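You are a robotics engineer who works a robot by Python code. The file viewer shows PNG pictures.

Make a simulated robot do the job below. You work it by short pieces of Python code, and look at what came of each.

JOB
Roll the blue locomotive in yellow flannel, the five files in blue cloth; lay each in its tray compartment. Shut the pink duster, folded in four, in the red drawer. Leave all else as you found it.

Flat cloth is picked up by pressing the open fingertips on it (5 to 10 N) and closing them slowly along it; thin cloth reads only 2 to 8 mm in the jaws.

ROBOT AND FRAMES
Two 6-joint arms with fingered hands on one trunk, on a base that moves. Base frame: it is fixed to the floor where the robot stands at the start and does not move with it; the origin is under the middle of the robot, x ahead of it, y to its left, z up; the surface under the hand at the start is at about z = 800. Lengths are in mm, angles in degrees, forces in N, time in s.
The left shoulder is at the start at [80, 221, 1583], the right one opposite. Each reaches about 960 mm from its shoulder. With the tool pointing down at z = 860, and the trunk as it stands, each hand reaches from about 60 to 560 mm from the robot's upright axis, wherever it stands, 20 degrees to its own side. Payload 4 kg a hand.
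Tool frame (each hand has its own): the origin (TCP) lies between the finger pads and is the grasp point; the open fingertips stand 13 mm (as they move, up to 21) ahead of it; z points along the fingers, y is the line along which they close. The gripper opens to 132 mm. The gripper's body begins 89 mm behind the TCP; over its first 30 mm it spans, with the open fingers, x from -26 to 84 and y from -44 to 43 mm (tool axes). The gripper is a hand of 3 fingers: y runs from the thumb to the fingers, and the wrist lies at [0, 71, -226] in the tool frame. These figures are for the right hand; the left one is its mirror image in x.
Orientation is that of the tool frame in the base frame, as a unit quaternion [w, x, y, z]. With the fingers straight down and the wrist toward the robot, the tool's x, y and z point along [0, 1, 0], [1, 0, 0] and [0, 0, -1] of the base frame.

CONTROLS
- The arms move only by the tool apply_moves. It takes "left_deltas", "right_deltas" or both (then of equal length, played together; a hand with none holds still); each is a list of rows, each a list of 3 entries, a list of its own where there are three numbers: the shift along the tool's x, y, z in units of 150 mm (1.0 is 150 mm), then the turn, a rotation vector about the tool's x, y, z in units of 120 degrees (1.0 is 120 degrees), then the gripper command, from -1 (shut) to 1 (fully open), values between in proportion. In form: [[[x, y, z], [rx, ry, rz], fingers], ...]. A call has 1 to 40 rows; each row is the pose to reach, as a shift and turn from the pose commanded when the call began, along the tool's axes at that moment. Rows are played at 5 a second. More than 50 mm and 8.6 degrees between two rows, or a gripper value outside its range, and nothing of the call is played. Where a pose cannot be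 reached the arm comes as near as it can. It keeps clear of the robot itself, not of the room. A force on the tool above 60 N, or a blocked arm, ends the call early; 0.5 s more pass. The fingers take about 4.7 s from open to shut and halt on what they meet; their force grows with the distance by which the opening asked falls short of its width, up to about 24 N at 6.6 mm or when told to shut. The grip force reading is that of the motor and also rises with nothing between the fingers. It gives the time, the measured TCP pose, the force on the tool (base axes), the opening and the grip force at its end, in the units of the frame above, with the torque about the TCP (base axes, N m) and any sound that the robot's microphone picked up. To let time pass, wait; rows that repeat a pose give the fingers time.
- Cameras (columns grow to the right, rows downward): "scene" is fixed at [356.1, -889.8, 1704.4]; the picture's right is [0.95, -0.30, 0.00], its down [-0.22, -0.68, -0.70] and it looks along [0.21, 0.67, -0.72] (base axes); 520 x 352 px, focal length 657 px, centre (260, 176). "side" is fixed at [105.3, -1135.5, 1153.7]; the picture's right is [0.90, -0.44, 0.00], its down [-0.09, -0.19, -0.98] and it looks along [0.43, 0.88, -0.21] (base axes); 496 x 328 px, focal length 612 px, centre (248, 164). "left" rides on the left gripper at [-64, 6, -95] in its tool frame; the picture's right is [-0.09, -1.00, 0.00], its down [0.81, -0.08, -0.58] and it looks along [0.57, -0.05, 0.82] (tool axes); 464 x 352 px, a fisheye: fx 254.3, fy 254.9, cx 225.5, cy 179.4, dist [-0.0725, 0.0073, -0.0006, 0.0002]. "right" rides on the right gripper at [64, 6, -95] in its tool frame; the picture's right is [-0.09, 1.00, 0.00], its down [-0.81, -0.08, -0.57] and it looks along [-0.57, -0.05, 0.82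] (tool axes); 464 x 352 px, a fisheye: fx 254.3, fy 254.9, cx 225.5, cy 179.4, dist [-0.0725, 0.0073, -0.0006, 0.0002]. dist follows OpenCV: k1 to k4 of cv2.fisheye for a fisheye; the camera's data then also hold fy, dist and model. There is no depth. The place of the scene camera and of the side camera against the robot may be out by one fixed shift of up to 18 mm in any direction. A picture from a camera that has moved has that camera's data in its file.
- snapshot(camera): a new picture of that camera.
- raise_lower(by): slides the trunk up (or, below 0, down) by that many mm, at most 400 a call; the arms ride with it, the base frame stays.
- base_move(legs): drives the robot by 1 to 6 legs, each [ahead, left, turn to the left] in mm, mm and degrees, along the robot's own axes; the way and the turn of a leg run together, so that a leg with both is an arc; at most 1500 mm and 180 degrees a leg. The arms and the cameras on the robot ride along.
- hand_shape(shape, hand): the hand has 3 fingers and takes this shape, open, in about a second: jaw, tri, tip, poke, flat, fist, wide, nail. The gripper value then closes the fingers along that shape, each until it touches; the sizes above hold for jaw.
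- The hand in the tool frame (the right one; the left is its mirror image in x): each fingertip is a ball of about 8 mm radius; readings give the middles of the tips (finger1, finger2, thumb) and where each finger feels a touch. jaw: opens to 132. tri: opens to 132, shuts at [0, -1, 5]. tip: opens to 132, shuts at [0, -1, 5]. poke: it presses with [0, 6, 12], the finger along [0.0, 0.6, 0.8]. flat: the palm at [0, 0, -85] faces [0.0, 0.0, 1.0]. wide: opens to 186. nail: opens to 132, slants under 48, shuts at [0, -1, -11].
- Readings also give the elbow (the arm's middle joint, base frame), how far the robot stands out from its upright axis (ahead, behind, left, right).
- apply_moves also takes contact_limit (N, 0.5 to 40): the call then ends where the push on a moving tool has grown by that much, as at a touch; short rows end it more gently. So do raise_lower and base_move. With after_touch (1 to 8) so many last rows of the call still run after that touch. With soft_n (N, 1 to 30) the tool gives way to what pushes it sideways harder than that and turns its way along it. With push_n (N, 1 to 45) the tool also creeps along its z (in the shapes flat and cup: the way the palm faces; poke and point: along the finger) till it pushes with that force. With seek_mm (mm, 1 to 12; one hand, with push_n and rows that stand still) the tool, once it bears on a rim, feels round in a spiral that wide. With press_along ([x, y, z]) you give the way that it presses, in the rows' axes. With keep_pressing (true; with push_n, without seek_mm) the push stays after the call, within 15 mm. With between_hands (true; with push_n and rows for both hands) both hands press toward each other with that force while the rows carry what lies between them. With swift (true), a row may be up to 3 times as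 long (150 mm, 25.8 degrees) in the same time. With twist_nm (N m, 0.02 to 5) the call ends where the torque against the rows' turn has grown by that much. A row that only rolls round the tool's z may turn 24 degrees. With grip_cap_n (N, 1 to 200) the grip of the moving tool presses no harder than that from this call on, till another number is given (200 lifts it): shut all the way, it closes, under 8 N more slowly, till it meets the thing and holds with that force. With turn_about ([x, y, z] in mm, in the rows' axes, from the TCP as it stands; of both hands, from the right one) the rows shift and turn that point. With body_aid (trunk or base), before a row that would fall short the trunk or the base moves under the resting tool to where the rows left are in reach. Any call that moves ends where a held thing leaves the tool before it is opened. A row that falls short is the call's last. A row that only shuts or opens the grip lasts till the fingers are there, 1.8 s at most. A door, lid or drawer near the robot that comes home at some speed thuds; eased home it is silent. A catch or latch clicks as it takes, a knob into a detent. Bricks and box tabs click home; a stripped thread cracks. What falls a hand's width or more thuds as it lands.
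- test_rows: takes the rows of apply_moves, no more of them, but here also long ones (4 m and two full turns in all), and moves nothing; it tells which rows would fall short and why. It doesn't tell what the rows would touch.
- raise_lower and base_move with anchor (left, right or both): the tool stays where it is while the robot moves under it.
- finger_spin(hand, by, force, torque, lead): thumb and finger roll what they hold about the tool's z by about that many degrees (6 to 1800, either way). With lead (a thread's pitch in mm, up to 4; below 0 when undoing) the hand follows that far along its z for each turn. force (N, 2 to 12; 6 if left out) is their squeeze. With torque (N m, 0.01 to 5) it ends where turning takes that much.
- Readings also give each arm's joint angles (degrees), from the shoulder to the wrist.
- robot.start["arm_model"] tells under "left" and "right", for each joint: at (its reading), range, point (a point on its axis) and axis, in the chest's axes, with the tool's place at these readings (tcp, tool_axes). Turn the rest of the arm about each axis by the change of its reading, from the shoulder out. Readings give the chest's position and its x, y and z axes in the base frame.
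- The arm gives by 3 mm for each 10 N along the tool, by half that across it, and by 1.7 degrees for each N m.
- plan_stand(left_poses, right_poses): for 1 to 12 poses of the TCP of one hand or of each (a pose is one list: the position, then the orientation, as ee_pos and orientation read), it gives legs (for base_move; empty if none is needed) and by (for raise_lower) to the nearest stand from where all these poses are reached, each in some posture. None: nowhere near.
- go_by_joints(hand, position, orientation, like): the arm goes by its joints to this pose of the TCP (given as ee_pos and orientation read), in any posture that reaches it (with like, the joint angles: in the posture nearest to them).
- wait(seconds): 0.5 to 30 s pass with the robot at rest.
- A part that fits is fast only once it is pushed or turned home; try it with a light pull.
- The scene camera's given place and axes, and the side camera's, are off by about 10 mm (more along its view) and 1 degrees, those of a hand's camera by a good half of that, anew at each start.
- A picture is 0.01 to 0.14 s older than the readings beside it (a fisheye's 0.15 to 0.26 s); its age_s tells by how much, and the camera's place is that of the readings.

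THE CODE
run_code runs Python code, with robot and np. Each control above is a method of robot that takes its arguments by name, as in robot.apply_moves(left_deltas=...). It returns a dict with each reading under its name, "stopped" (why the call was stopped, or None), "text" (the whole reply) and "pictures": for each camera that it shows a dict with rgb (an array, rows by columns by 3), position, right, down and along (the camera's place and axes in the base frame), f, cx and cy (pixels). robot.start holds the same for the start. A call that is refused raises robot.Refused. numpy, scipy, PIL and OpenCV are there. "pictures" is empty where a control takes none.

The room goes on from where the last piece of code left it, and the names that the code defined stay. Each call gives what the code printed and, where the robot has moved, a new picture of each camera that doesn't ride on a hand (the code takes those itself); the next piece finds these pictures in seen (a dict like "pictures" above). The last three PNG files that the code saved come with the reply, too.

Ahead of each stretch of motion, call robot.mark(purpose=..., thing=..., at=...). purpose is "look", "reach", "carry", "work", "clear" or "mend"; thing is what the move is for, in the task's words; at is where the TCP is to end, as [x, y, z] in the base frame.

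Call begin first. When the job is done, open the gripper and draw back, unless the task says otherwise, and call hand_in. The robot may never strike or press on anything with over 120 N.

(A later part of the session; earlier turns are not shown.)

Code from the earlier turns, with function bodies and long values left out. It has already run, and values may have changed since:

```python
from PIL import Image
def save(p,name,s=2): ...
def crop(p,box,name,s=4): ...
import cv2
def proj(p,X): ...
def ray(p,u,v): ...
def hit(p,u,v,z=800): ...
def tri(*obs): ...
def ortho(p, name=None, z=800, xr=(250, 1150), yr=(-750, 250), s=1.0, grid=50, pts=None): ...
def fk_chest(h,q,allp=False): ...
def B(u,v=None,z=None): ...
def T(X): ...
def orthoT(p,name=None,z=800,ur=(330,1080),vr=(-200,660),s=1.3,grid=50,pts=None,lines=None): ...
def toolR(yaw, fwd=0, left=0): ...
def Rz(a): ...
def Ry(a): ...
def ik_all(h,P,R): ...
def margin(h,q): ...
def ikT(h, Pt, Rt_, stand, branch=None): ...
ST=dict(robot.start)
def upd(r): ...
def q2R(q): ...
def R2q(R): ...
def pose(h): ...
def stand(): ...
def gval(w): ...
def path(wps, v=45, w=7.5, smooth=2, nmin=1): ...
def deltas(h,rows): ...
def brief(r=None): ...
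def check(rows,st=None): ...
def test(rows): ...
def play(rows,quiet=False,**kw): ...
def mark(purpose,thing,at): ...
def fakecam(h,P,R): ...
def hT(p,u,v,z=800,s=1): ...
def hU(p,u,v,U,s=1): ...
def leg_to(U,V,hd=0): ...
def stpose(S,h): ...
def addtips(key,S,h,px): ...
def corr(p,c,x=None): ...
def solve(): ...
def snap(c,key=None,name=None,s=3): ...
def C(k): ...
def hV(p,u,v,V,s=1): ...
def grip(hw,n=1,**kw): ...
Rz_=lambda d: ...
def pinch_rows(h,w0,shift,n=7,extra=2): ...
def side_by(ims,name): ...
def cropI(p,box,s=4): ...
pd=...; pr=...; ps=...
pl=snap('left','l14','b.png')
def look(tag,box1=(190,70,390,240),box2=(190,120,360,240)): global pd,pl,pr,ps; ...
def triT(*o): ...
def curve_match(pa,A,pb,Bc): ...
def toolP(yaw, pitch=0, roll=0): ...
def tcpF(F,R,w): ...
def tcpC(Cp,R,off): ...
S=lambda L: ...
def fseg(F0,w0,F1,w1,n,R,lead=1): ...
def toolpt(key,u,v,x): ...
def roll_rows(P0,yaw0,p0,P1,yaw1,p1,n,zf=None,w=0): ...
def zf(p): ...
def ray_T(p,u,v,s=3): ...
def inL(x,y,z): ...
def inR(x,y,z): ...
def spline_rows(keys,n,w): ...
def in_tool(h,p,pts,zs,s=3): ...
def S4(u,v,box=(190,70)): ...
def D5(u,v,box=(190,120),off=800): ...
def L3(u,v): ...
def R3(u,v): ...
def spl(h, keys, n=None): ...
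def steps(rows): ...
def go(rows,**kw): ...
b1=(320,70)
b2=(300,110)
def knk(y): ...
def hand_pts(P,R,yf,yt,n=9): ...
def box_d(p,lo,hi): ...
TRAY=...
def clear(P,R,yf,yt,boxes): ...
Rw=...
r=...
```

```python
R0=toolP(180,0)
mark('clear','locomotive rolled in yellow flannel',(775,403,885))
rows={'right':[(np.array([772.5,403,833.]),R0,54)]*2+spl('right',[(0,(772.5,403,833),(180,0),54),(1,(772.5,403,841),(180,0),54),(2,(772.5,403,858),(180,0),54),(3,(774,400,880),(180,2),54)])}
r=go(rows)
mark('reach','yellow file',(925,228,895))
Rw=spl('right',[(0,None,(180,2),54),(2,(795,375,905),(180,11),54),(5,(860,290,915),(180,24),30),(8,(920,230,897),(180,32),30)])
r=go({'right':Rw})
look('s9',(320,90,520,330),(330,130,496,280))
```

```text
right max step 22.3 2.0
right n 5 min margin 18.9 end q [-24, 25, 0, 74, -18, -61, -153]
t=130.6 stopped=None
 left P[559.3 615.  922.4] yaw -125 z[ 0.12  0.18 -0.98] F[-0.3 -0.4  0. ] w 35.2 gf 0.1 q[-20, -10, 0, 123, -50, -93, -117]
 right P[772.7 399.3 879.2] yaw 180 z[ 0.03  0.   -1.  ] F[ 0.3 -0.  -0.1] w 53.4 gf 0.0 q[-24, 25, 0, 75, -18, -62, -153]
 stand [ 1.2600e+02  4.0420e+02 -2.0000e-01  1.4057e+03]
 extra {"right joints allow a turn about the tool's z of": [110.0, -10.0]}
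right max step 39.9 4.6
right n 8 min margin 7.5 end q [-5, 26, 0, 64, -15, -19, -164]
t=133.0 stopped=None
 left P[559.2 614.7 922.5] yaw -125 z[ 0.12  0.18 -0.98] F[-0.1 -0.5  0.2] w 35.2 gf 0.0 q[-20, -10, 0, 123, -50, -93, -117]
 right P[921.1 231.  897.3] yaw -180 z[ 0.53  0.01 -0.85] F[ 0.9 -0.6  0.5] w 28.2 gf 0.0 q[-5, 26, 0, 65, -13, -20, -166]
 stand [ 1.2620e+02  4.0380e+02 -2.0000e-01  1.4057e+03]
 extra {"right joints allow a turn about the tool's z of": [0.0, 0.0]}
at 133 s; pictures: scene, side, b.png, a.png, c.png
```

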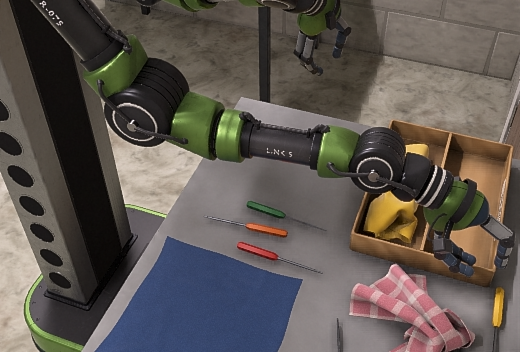

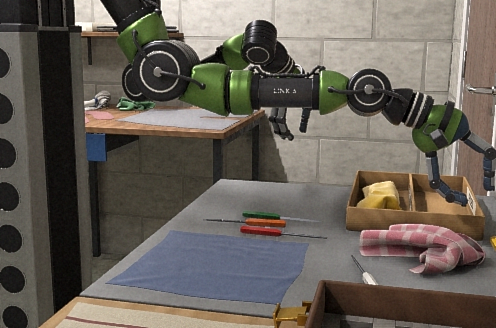

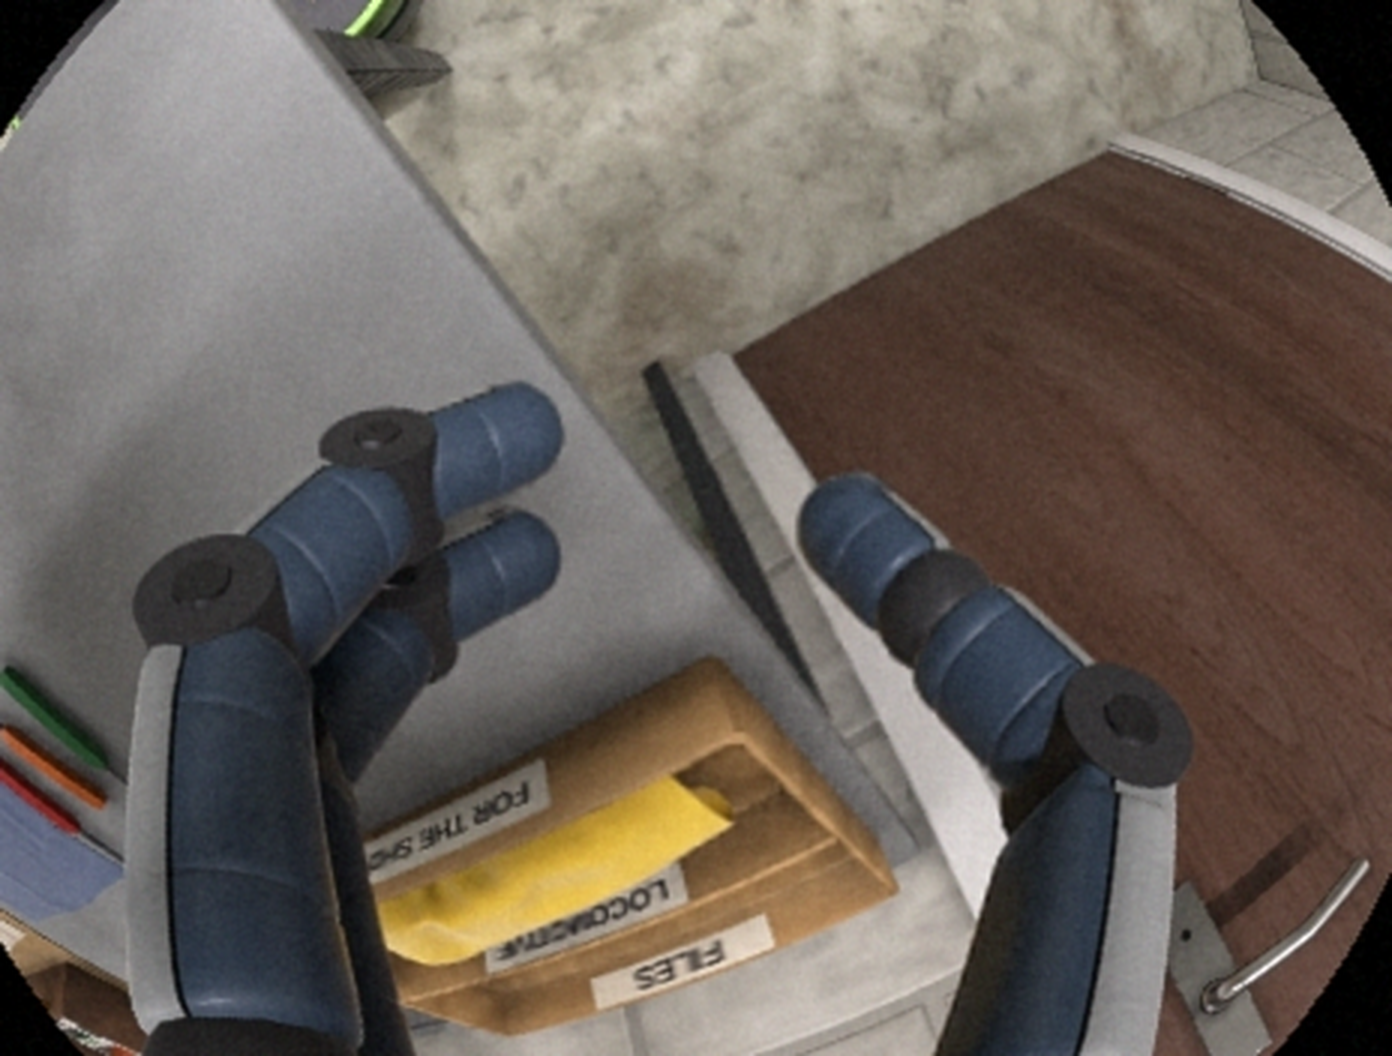

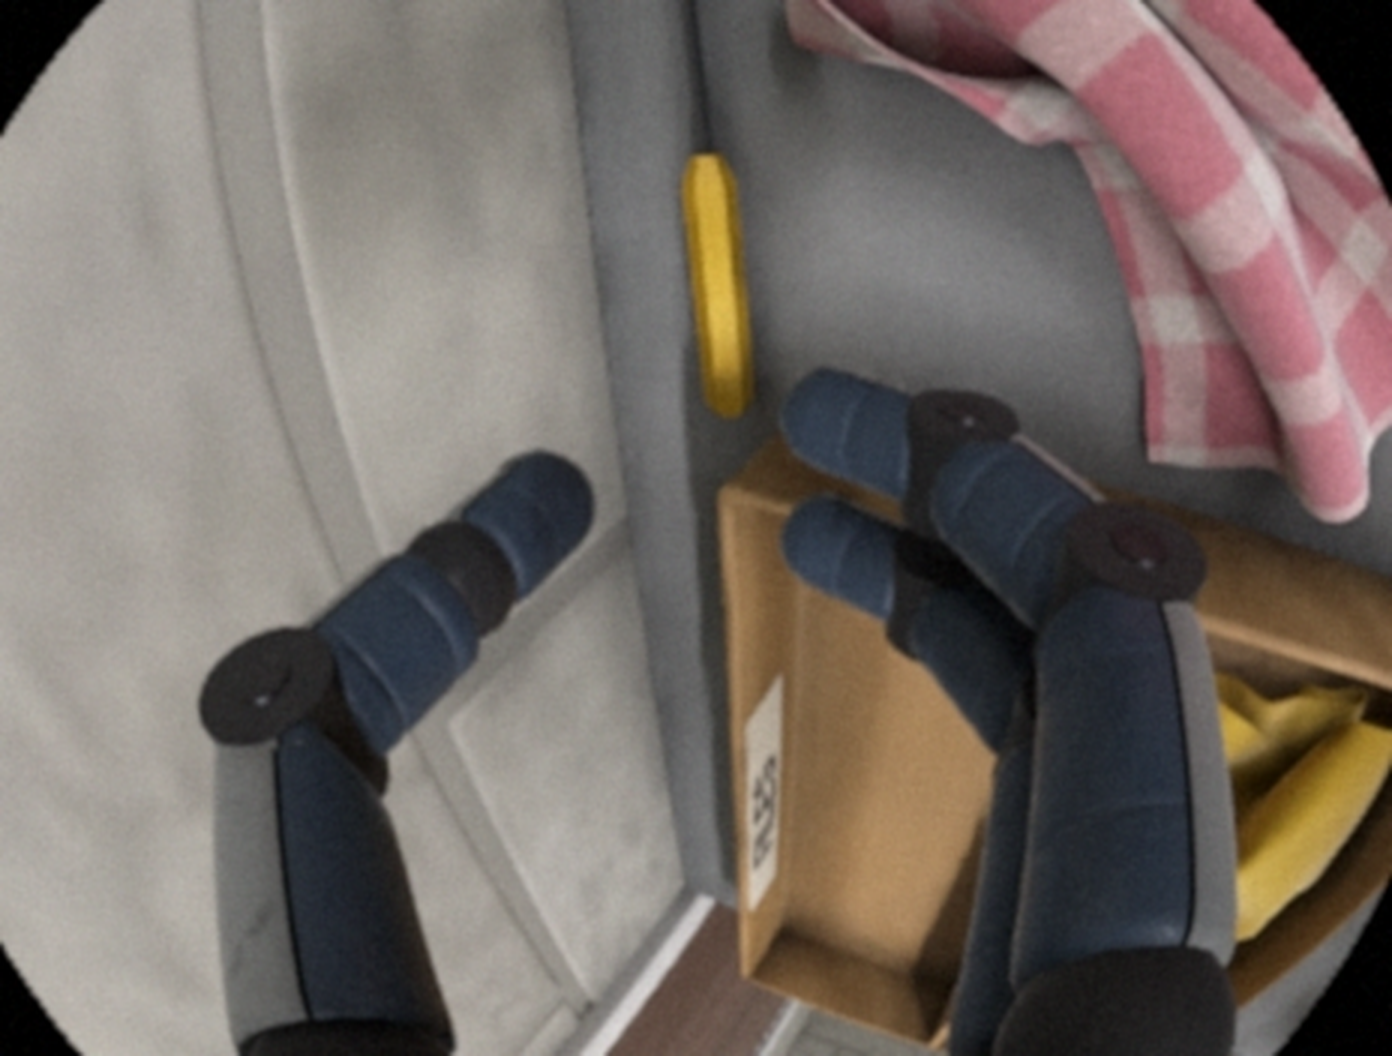

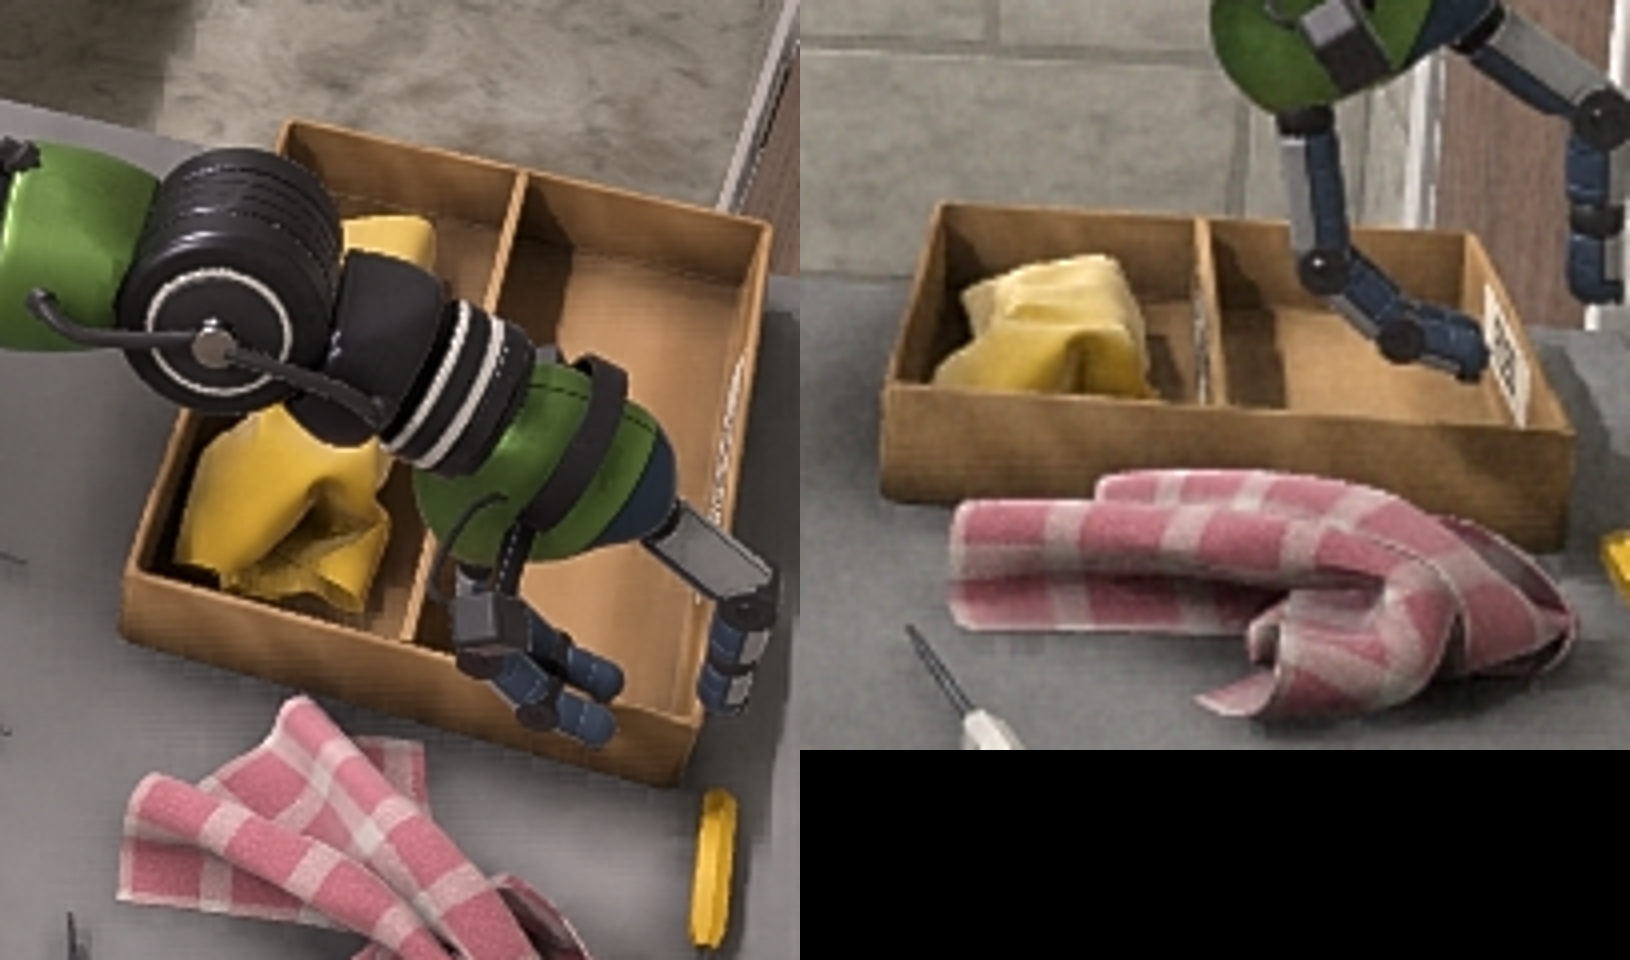

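```python
print('table back edge',[hT(pr,u,v,800.5,3).tolist() for u,v in [(570,20),(590,220),(626,520),(683,880)]])
print('handle neck, butt',hT(pr,708,155,808,3),hT(pr,730,416,808,3),'sides',[hT(pr,u,v,808,3).tolist() for u,v in [(684,195),(738,195),(701,380),(752,370)]])
print('blade',[hT(pr,u,v,804,3).tolist() for u,v in [(703,140),(693,20)]])
print('tray corner',hT(pr,724,490,844.5,3),hT(pr,783,435,800.5,3))
p7=C('rs7'); print('wall',triT((p7,172/3,200/3),(pr,450/3,712/3)),triT((p7,163/3,163/3),(pr,398/3,690/3)))
print('duster',[hT(pr,u,v,z,3).tolist() for u,v,z in [(790,35,820),(1030,142,808),(1075,145,803),(1150,460,801)]])
print('scene',hT(ps,320+717/4,90+790/4,808),hT(ps,320+708/4,90+948/4,808))
side_by([orthoT(pr,None,z=805,ur=(720,1030),vr=(20,320),s=2.6,grid=20),orthoT(ps,None,z=805,ur=(720,1030),vr=(20,320),s=2.6,grid=20)],'c.png')
```

```text
table back edge [[1010.8, 144.2, 800.5], [1012.4, 209.7, 800.5], [1015.0, 320.4, 800.5], [1016.8, 590.4, 800.5]]
handle neck, butt [965.1 189.  808. ] [964.4 265.1 808. ] sides [[973.4, 200.2, 808.0], [957.4, 199.8, 808.0], [973.2, 255.1, 808.0], [956.5, 249.3, 808.0]]
blade [[968.5, 185.2, 804.0], [968.1, 150.7, 804.0]]
tray corner [946.1 264.6 844.5] [951.2 272.1 800.5]
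wall (array([1023. ,  338.9,  893.6]), array([0.2, 0.2])) (array([1028.2,  322.3,  898.7]), array([5.6, 5.6]))
duster [[934.7, 157.7, 820.0], [884.1, 179.7, 808.0], [874.0, 178.9, 803.0], [846.0, 252.9, 801.0]]
scene [961.9 263.4 808. ] [966.9 187.3 808. ]
at 133 s; pictures: c.png
```

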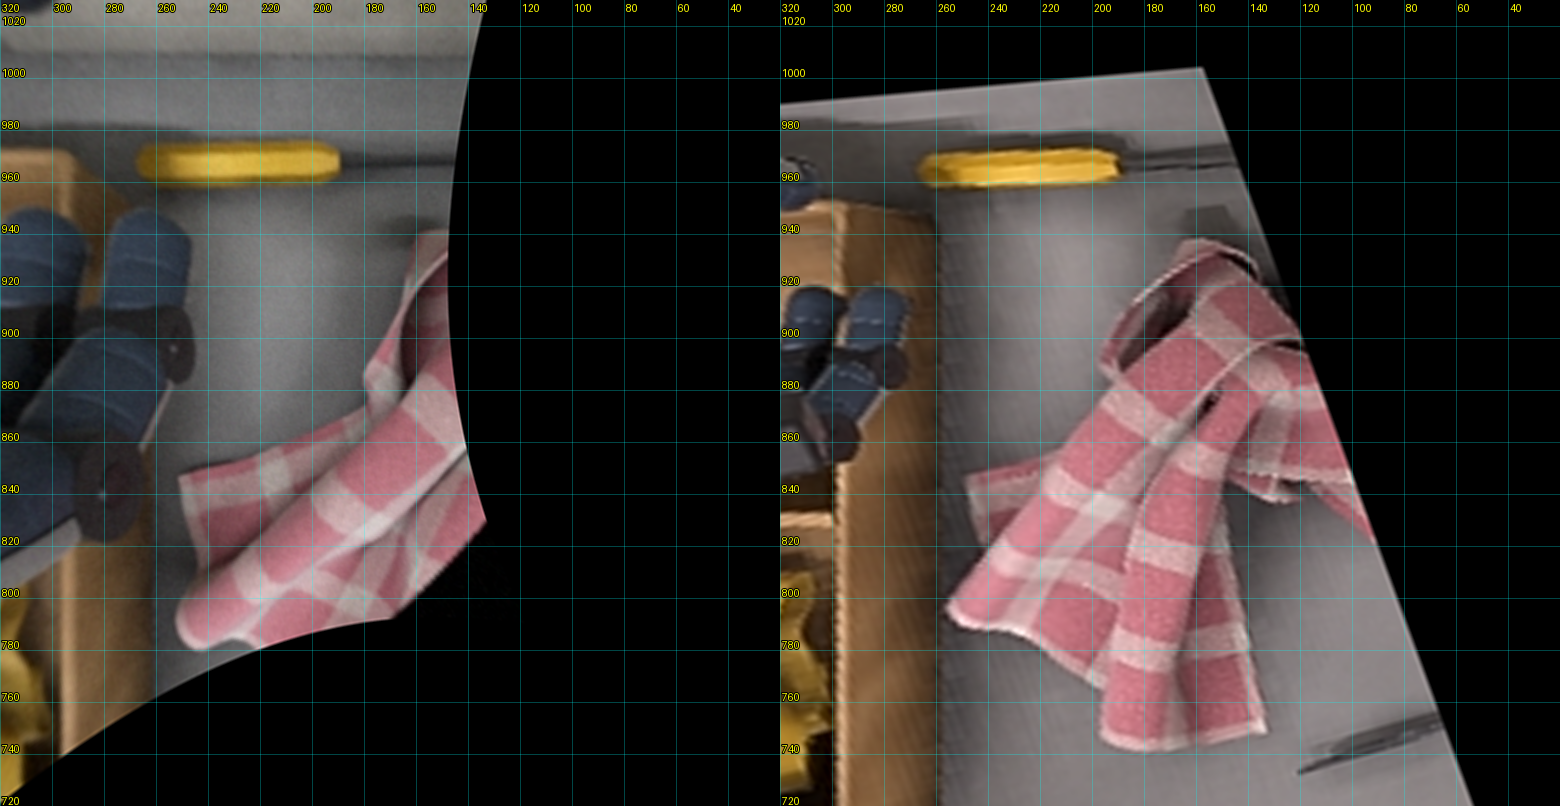

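```python
print('wall foot',[hT(pl,u,v,0,3).tolist() for u,v in [(695,372),(735,357),(1110,150),(1255,80)]])
# wall joints seen from the left camera and the right one
p8=C('rs8'); p7=C('rs7'); p6=C('rs6')
for U0 in (1005,1012,1020,1028):
    ims=[]
    for p in (p7,pr):
        Vg,Zg=np.meshgrid(np.arange(460,160,-.75),np.arange(1000,780,-.75))
        uv=proj(p,B(np.stack([np.full_like(Vg,U0),Vg,Zg],-1))).astype(np.float32)
        ims.append(cv2.remap(np.asarray(p['rgb']).astype(np.uint8),uv[...,0]-.5,uv[...,1]-.5,cv2.INTER_CUBIC).mean(2))
    I=np.stack([ims[0],ims[1],ims[1]],-1); I=np.clip((I-110)*2.5,0,255).astype(np.uint8)
    globals()['W%d'%U0]=Image.fromarray(I)
side_by([W1005,W1012,W1020,W1028],'c.png')
for st in [(140,230,12,1405.7),(140,245,14,1405.7),(140,260,15,1405.7),(135,215,12,1405.7)]:
    q,m=ikT('right',(964,222,818),toolP(183,11),st,-1); print(st,None if q is None else q.round(),round(m,1))
```

```text
wall foot [[1013.0, 606.5, -0.0], [1026.0, 669.4, 0.0], [1016.6, 1452.2, 0.0], [1004.4, 1980.5, 0.0]]
(140, 230, 12, 1405.7) None -99
(140, 245, 14, 1405.7) [  -2.   47.    0.   22.  -28.  -21. -145.] 20.3
(140, 260, 15, 1405.7) [   1.   43.    0.   31.  -22.  -24. -153.] 19.2
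(135, 215, 12, 1405.7) None -99
at 133 s; pictures: c.png
```

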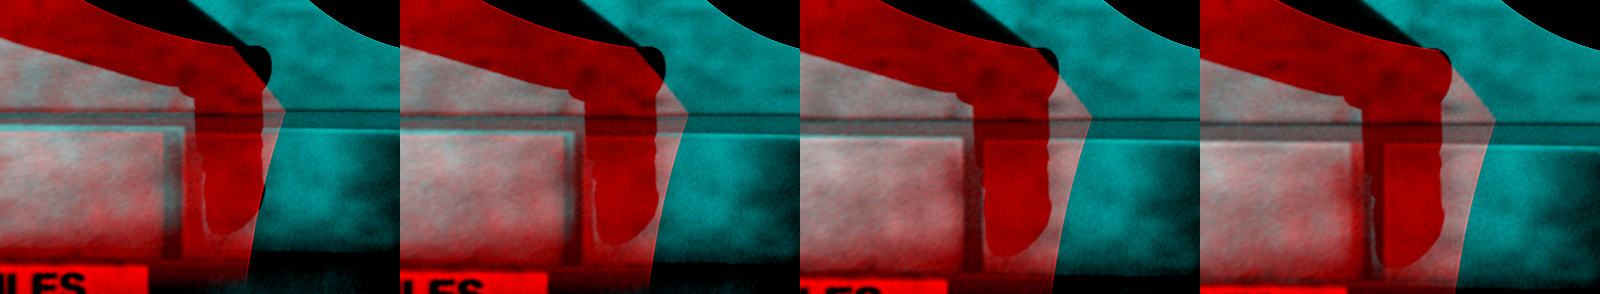

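```python
mark('reach','yellow file',(964,228,818))
lg=leg_to(138,268,15); print(lg)
r=upd(robot.base_move(legs=[lg])); brief(r)
if not r['stopped']:
    P,R=pose('right'); print(P,np.degrees(np.arctan2(R[1,1],R[0,1])))
    Rw=spl('right',[(0,None,(195,32),28),(2,(955,262,893),(189,25),26),(4,(959,232,872),(184,18),25),(6,(961,228,848),(182.5,14),25)])
    for P,R,_ in Rw: print(P.round(),clear(P,R,21,-21,{'rgt':TRAY['rgt'],'far':TRAY['far'],'wall':((1018,0,0),(1100,900,2000))}))
    r=go({'right':Rw})
look('s10',(320,90,520,330),(330,130,496,280))
```

```text
[-5.8050977455216906, -136.59876711166203, 15.200000000000003]
t=134.9 stopped=None
 left P[501.6 582.8 922.6] yaw -110 z[ 0.07  0.2  -0.98] F[-0.2 -0.3 -0.1] w 35.2 gf 0.1 q[-20, -10, 0, 123, -50, -93, -117]
 right P[951.  306.2 896.6] yaw -165 z[ 0.51  0.14 -0.85] F[0.6 0.  0.6] w 28.2 gf 0.1 q[-5, 26, 0, 65, -13, -20, -166]
 stand [ 138.7  265.9   15.1 1405.7]
[951.01460786 306.23962128 896.6       ] -164.56040724004623
[953. 282. 896.] {'rgt': np.float64(28.7), 'far': np.float64(28.7), 'wall': np.float64(33.3)}
[955. 262. 893.] {'rgt': np.float64(27.4), 'far': np.float64(27.5), 'wall': np.float64(27.4)}
[957. 243. 885.] {'rgt': np.float64(21.0), 'far': np.float64(21.3), 'wall': np.float64(21.2)}
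[959. 232. 872.] {'rgt': np.float64(17.2), 'far': np.float64(17.3), 'wall': np.float64(16.0)}
[960. 229. 860.] {'rgt': np.float64(14.5), 'far': np.float64(14.6), 'wall': np.float64(12.5)}
[961. 228. 848.] {'rgt': np.float64(14.7), 'far': np.float64(14.9), 'wall': np.float64(10.0)}
right max step 24.2 4.9
right n 6 min margin 9.1 end q [0, 36, 0, 47, -20, -31, -156]
t=136.5 stopped=None
 left P[501.3 583.9 922.4] yaw -110 z[ 0.07  0.2  -0.98] F[-0.2 -0.3 -0.2] w 35.2 gf 0.1 q[-20, -10, 0, 123, -50, -93, -117]
 right P[960.8 228.8 848.2] yaw -178 z[ 0.24  0.01 -0.97] F[ 0.1 -0.4  0.2] w 24.6 gf 0.1 q[0, 35, 0, 49, -19, -32, -156]
 stand [ 138.7  267.5   15.1 1405.7]
 extra {"right joints allow a turn about the tool's z of": [50.0, 0.0]}
at 136 s; pictures: scene, side, b.png, a.png, c.png
```

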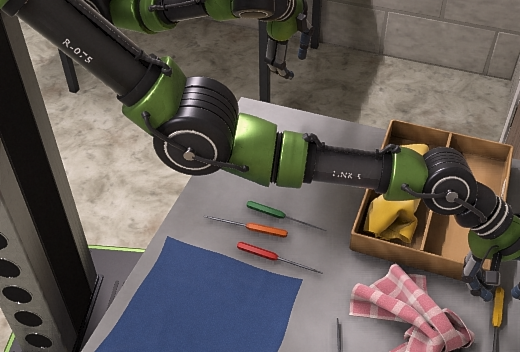

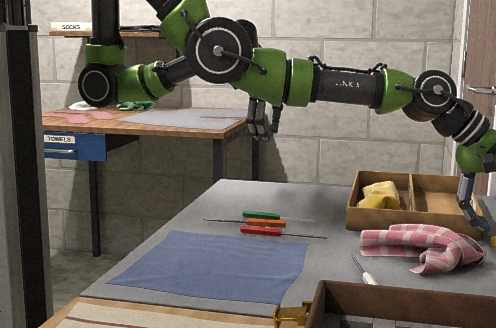

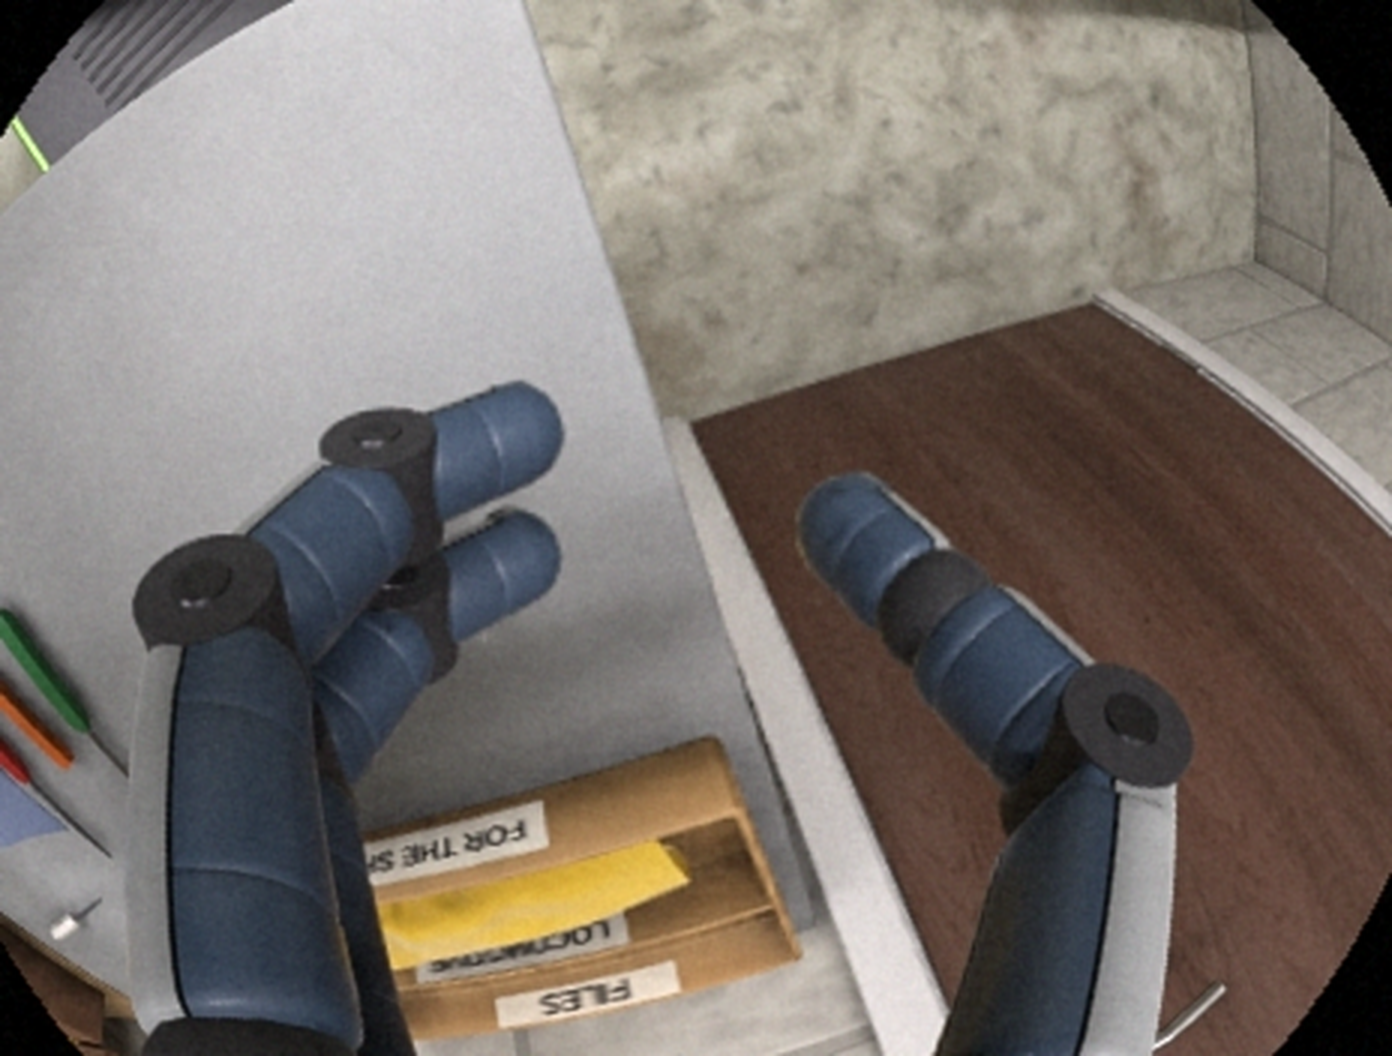

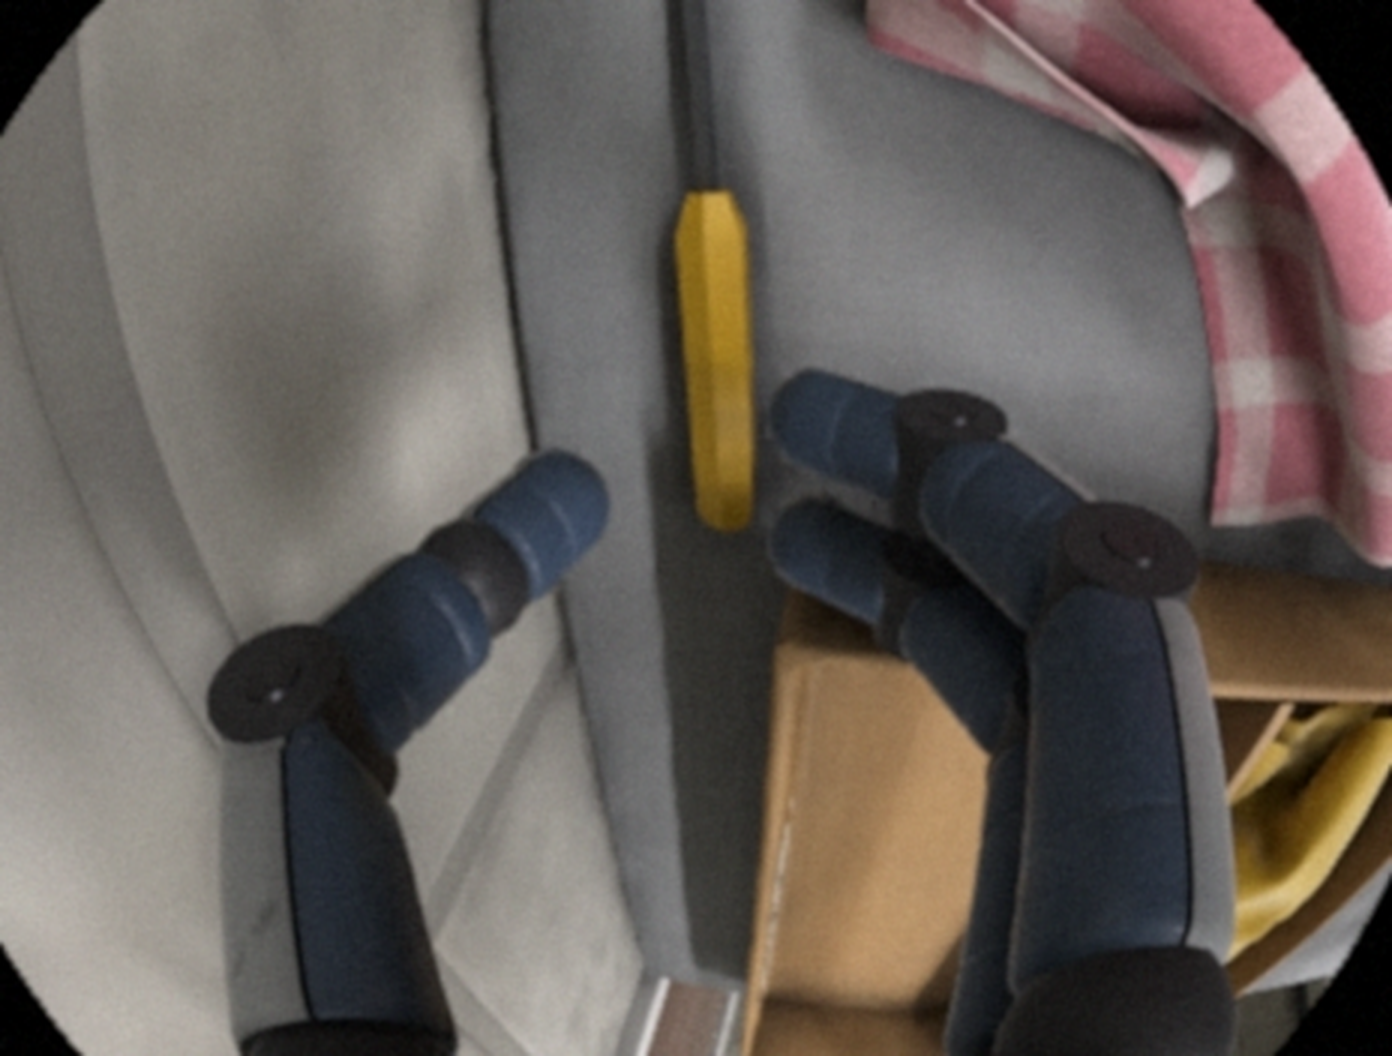

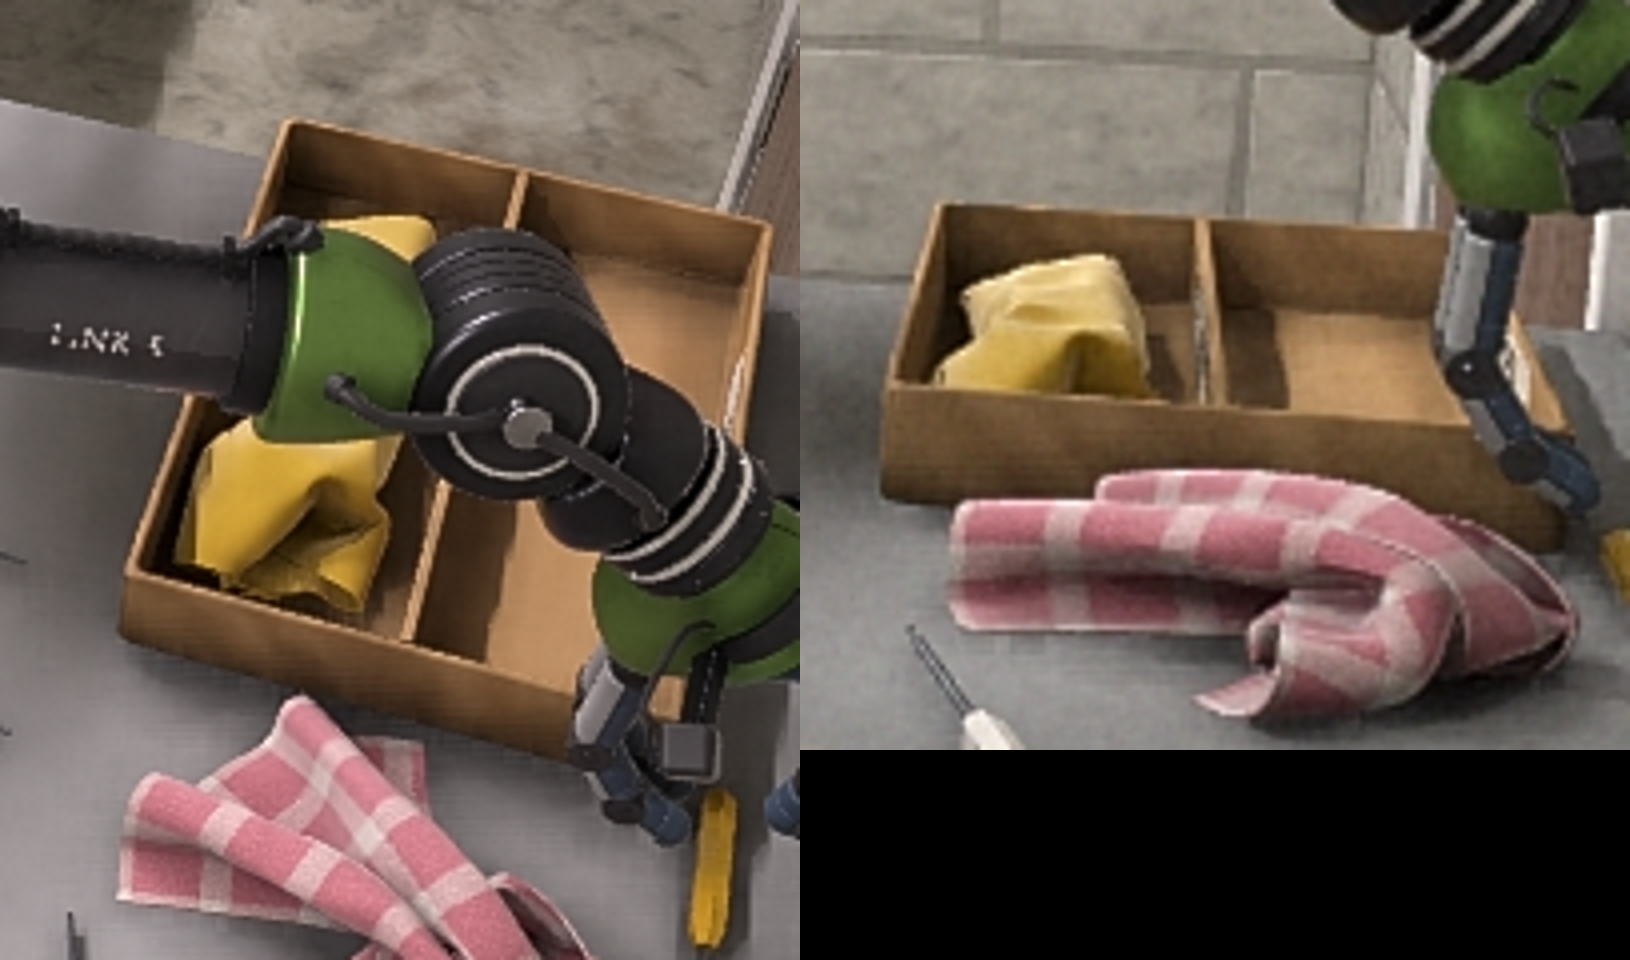

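```python
p9=C('rs9')
print('neck',hT(pr,709,193,808,3),triT((pr,709/3,193/3),(p9,708/3,156/3)))
print('butt',hT(pr,723,530,808,3))
print('sides',[hT(pr,u,v,807.7,3).tolist() for u,v in [(677,245),(748,245),(695,490),(753,490)]])
print('edge',[hT(pr,u,v,800.5,3).tolist() for u,v in [(495,100),(535,440),(578,670)]])
print('tray',hT(pr,778,645,844.5,3))
for p in (9,10,11,12):
    R=toolP(182,p); P=tcpF((0,0,809.4),R,24.6); P[0]=964; P[1]=227
    print(p,P.round(1),clear(P,R,21,-21,{'rgt':TRAY['rgt'],'wall':((1018,0,0),(1100,900,2000))}))
```

```text
neck [964.3 187.6 808. ] (array([964.2, 188.2, 809.3]), array([0.9, 0.9]))
butt [963.9 261.6 808. ]
sides [[970.9, 197.9, 807.7], [957.6, 197.6, 807.7], [969.9, 252.0, 807.7], [957.3, 250.7, 807.7]]
edge [[1008.8, 166.0, 800.5], [1010.0, 246.5, 800.5], [1009.9, 323.0, 800.5]]
tray [946.3 259.  844.5]
9 [964.  227.  817.6] {'rgt': np.float64(14.4), 'wall': np.float64(2.4)}
10 [964.  227.  817.9] {'rgt': np.float64(14.4), 'wall': np.float64(3.3)}
11 [964.  227.  818.2] {'rgt': np.float64(14.3), 'wall': np.float64(4.2)}
12 [964.  227.  818.6] {'rgt': np.float64(14.3), 'wall': np.float64(5.1)}
at 136 s; pictures: none, as the robot has not moved
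```

```python
R9=toolP(180.5,9.5)
rows={'right':[(np.array([961.5,227,836.]),toolP(181.5,12),21),(np.array([962.3,226,825.]),toolP(181,10.5),21),(np.array([962.5,226,819.]),R9,21),(np.array([962.5,226,816.8]),R9,21)]}
r=go(rows,contact_limit=4)
P,R=pose('right')
if P[2]<819:
    R8=toolP(180.5,8.5); G=np.array([962.8,226,816.2])
    r=play({'right':[(G,R8,0)]*3},grip_cap_n=10)
    print(ST['right_fingertips'])
```

```text
right max step 12.4 2.3
right n 4 min margin 18.5 end q [1, 45, 0, 27, -25, -25, -148]
t=138.3 stopped=None
 left P[501.  583.8 922.5] yaw -110 z[ 0.07  0.2  -0.98] F[-0.1 -0.2 -0.2] w 35.2 gf 0.1 q[-20, -10, 0, 123, -50, -93, -117]
 right P[962.6 226.  817.1] yaw -179 z[ 0.17 -0.   -0.99] F[0.2 0.1 1.1] w 20.5 gf 0.0 q[0, 43, 0, 31, -24, -27, -150]
 stand [ 138.3  267.3   15.1 1405.7]
 extra {'right_touch': [None, [-15.4, 16.8, 14.1], None], "right joints allow a turn about the tool's z of": [20.0, 0.0]}
t=139.6 stopped=None
 left P[501.3 583.9 922.4] yaw -110 z[ 0.07  0.2  -0.98] F[-0.1 -0.3  0. ] w 35.2 gf 0.0 q[-20, -10, 0, 123, -50, -93, -117]
 right P[963.3 226.1 816.6] yaw -179 z[ 0.14 -0.   -0.99] F[ 0.2 -0.4  1.9] w 5.1 gf 4.9 q[0, 45, 0, 27, -23, -27, -150]
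 stand [ 138.5  267.4   15.1 1405.7]
 extra {'left_mean force': [-0.34, -0.21, -0.06], 'right_mean force': [0.02, -0.28, 1.32], 'right_touch': [[10.8, 5.8, 9.3], [-11.9, 7.1, 9.2], [-0.4, -4.8, 6.5]], "right joints allow a turn about the tool's z of": [10.0, 0.0]}
[[11.5, 12.0, 6.4], [-12.0, 11.5, 4.6], [-0.3, -11.7, 3.3]]
at 140 s; pictures: scene, side
```

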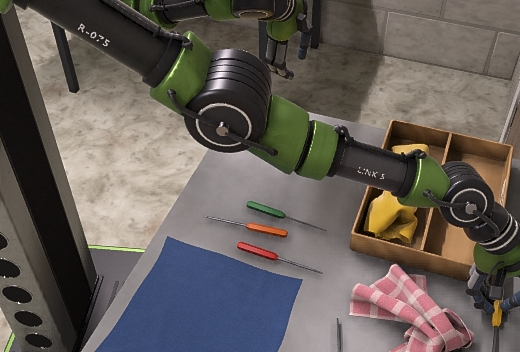

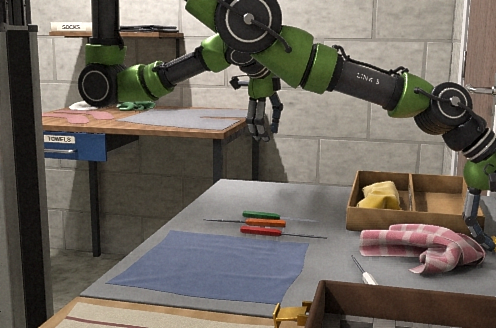

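```python
pr=snap('right','r11'); cropI(pr,(130,40,350,220),6).save('a.png')
in_tool('right',pr,[(130*3+ u/2,40*3+v/2) for u,v in [(600,600)]],(9,))
print(ST['right_touch'],ST['right_finger_force'])
```

```text
(690.0, 420.0) [[10.0, 1.0, 9.0]]
[[10.8, 5.8, 9.3], [-11.9, 7.1, 9.2], [-0.4, -4.8, 6.5]] 4.9
at 140 s; pictures: a.png
```

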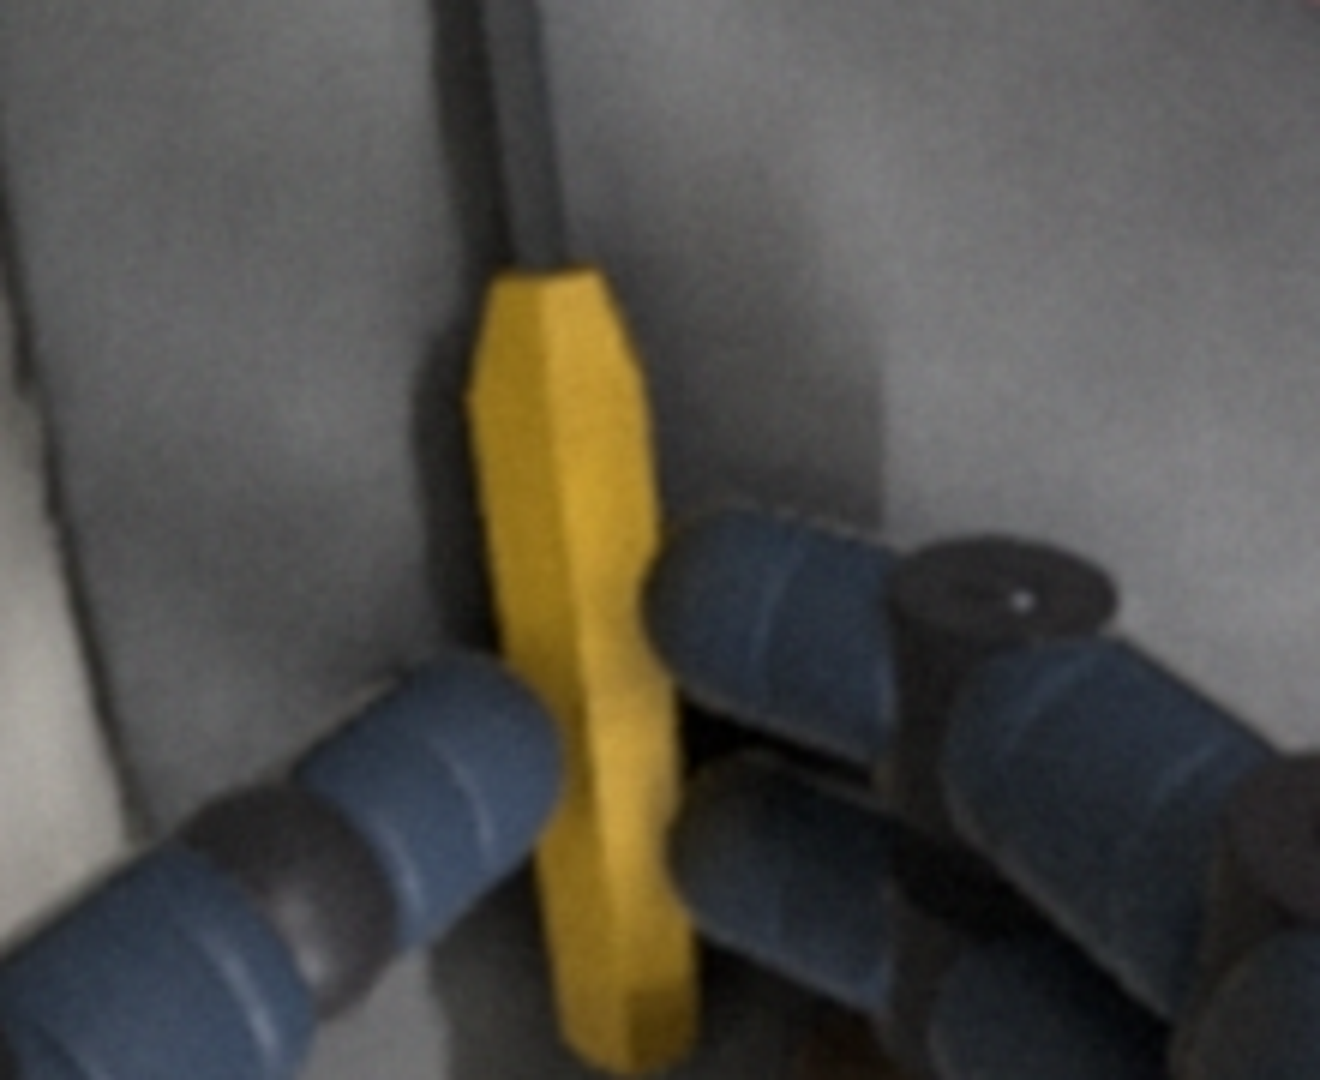

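```python
mark('carry','yellow file',(583,114,818))
P,R=pose('right')
Rw=spl('right',[(0,None,(180.5,8.5),0),(1,(963,226,819),(180.5,8.5),0),(2,(962,226,826),(180.5,8.5),0),(3,(959,226,838),(180.5,8.5),0)])
r=go({'right':Rw}); print(ST['right_fingertips'])
pr=snap('right','r12'); cropI(pr,(130,40,350,220),5).save('a.png')
```

```text
right max step 12.4 0.4
right n 3 min margin 17.8 end q [1, 42, 0, 38, -19, -33, -154]
t=140.7 stopped=None
 left P[500.8 583.8 922.6] yaw -110 z[ 0.07  0.2  -0.98] F[-0.  -0.3 -0.1] w 35.2 gf 0.1 q[-20, -10, 0, 123, -50, -93, -117]
 right P[958.  226.4 837.5] yaw -180 z[ 0.15  0.   -0.99] F[ 0.3 -0.2 -0.2] w 4.5 gf 5.0 q[0, 40, 0, 40, -19, -34, -154]
 stand [ 138.1  267.3   15.1 1405.7]
 extra {'right_touch': [[10.5, 5.4, 9.4], [-12.5, 5.5, 8.7], [-0.1, -5.4, 7.8]], "right joints allow a turn about the tool's z of": [30.0, -10.0]}
[[12.0, 10.5, 6.0], [-12.0, 11.3, 5.1], [-0.3, -11.7, 3.3]]
at 141 s; pictures: scene, side, a.png
```

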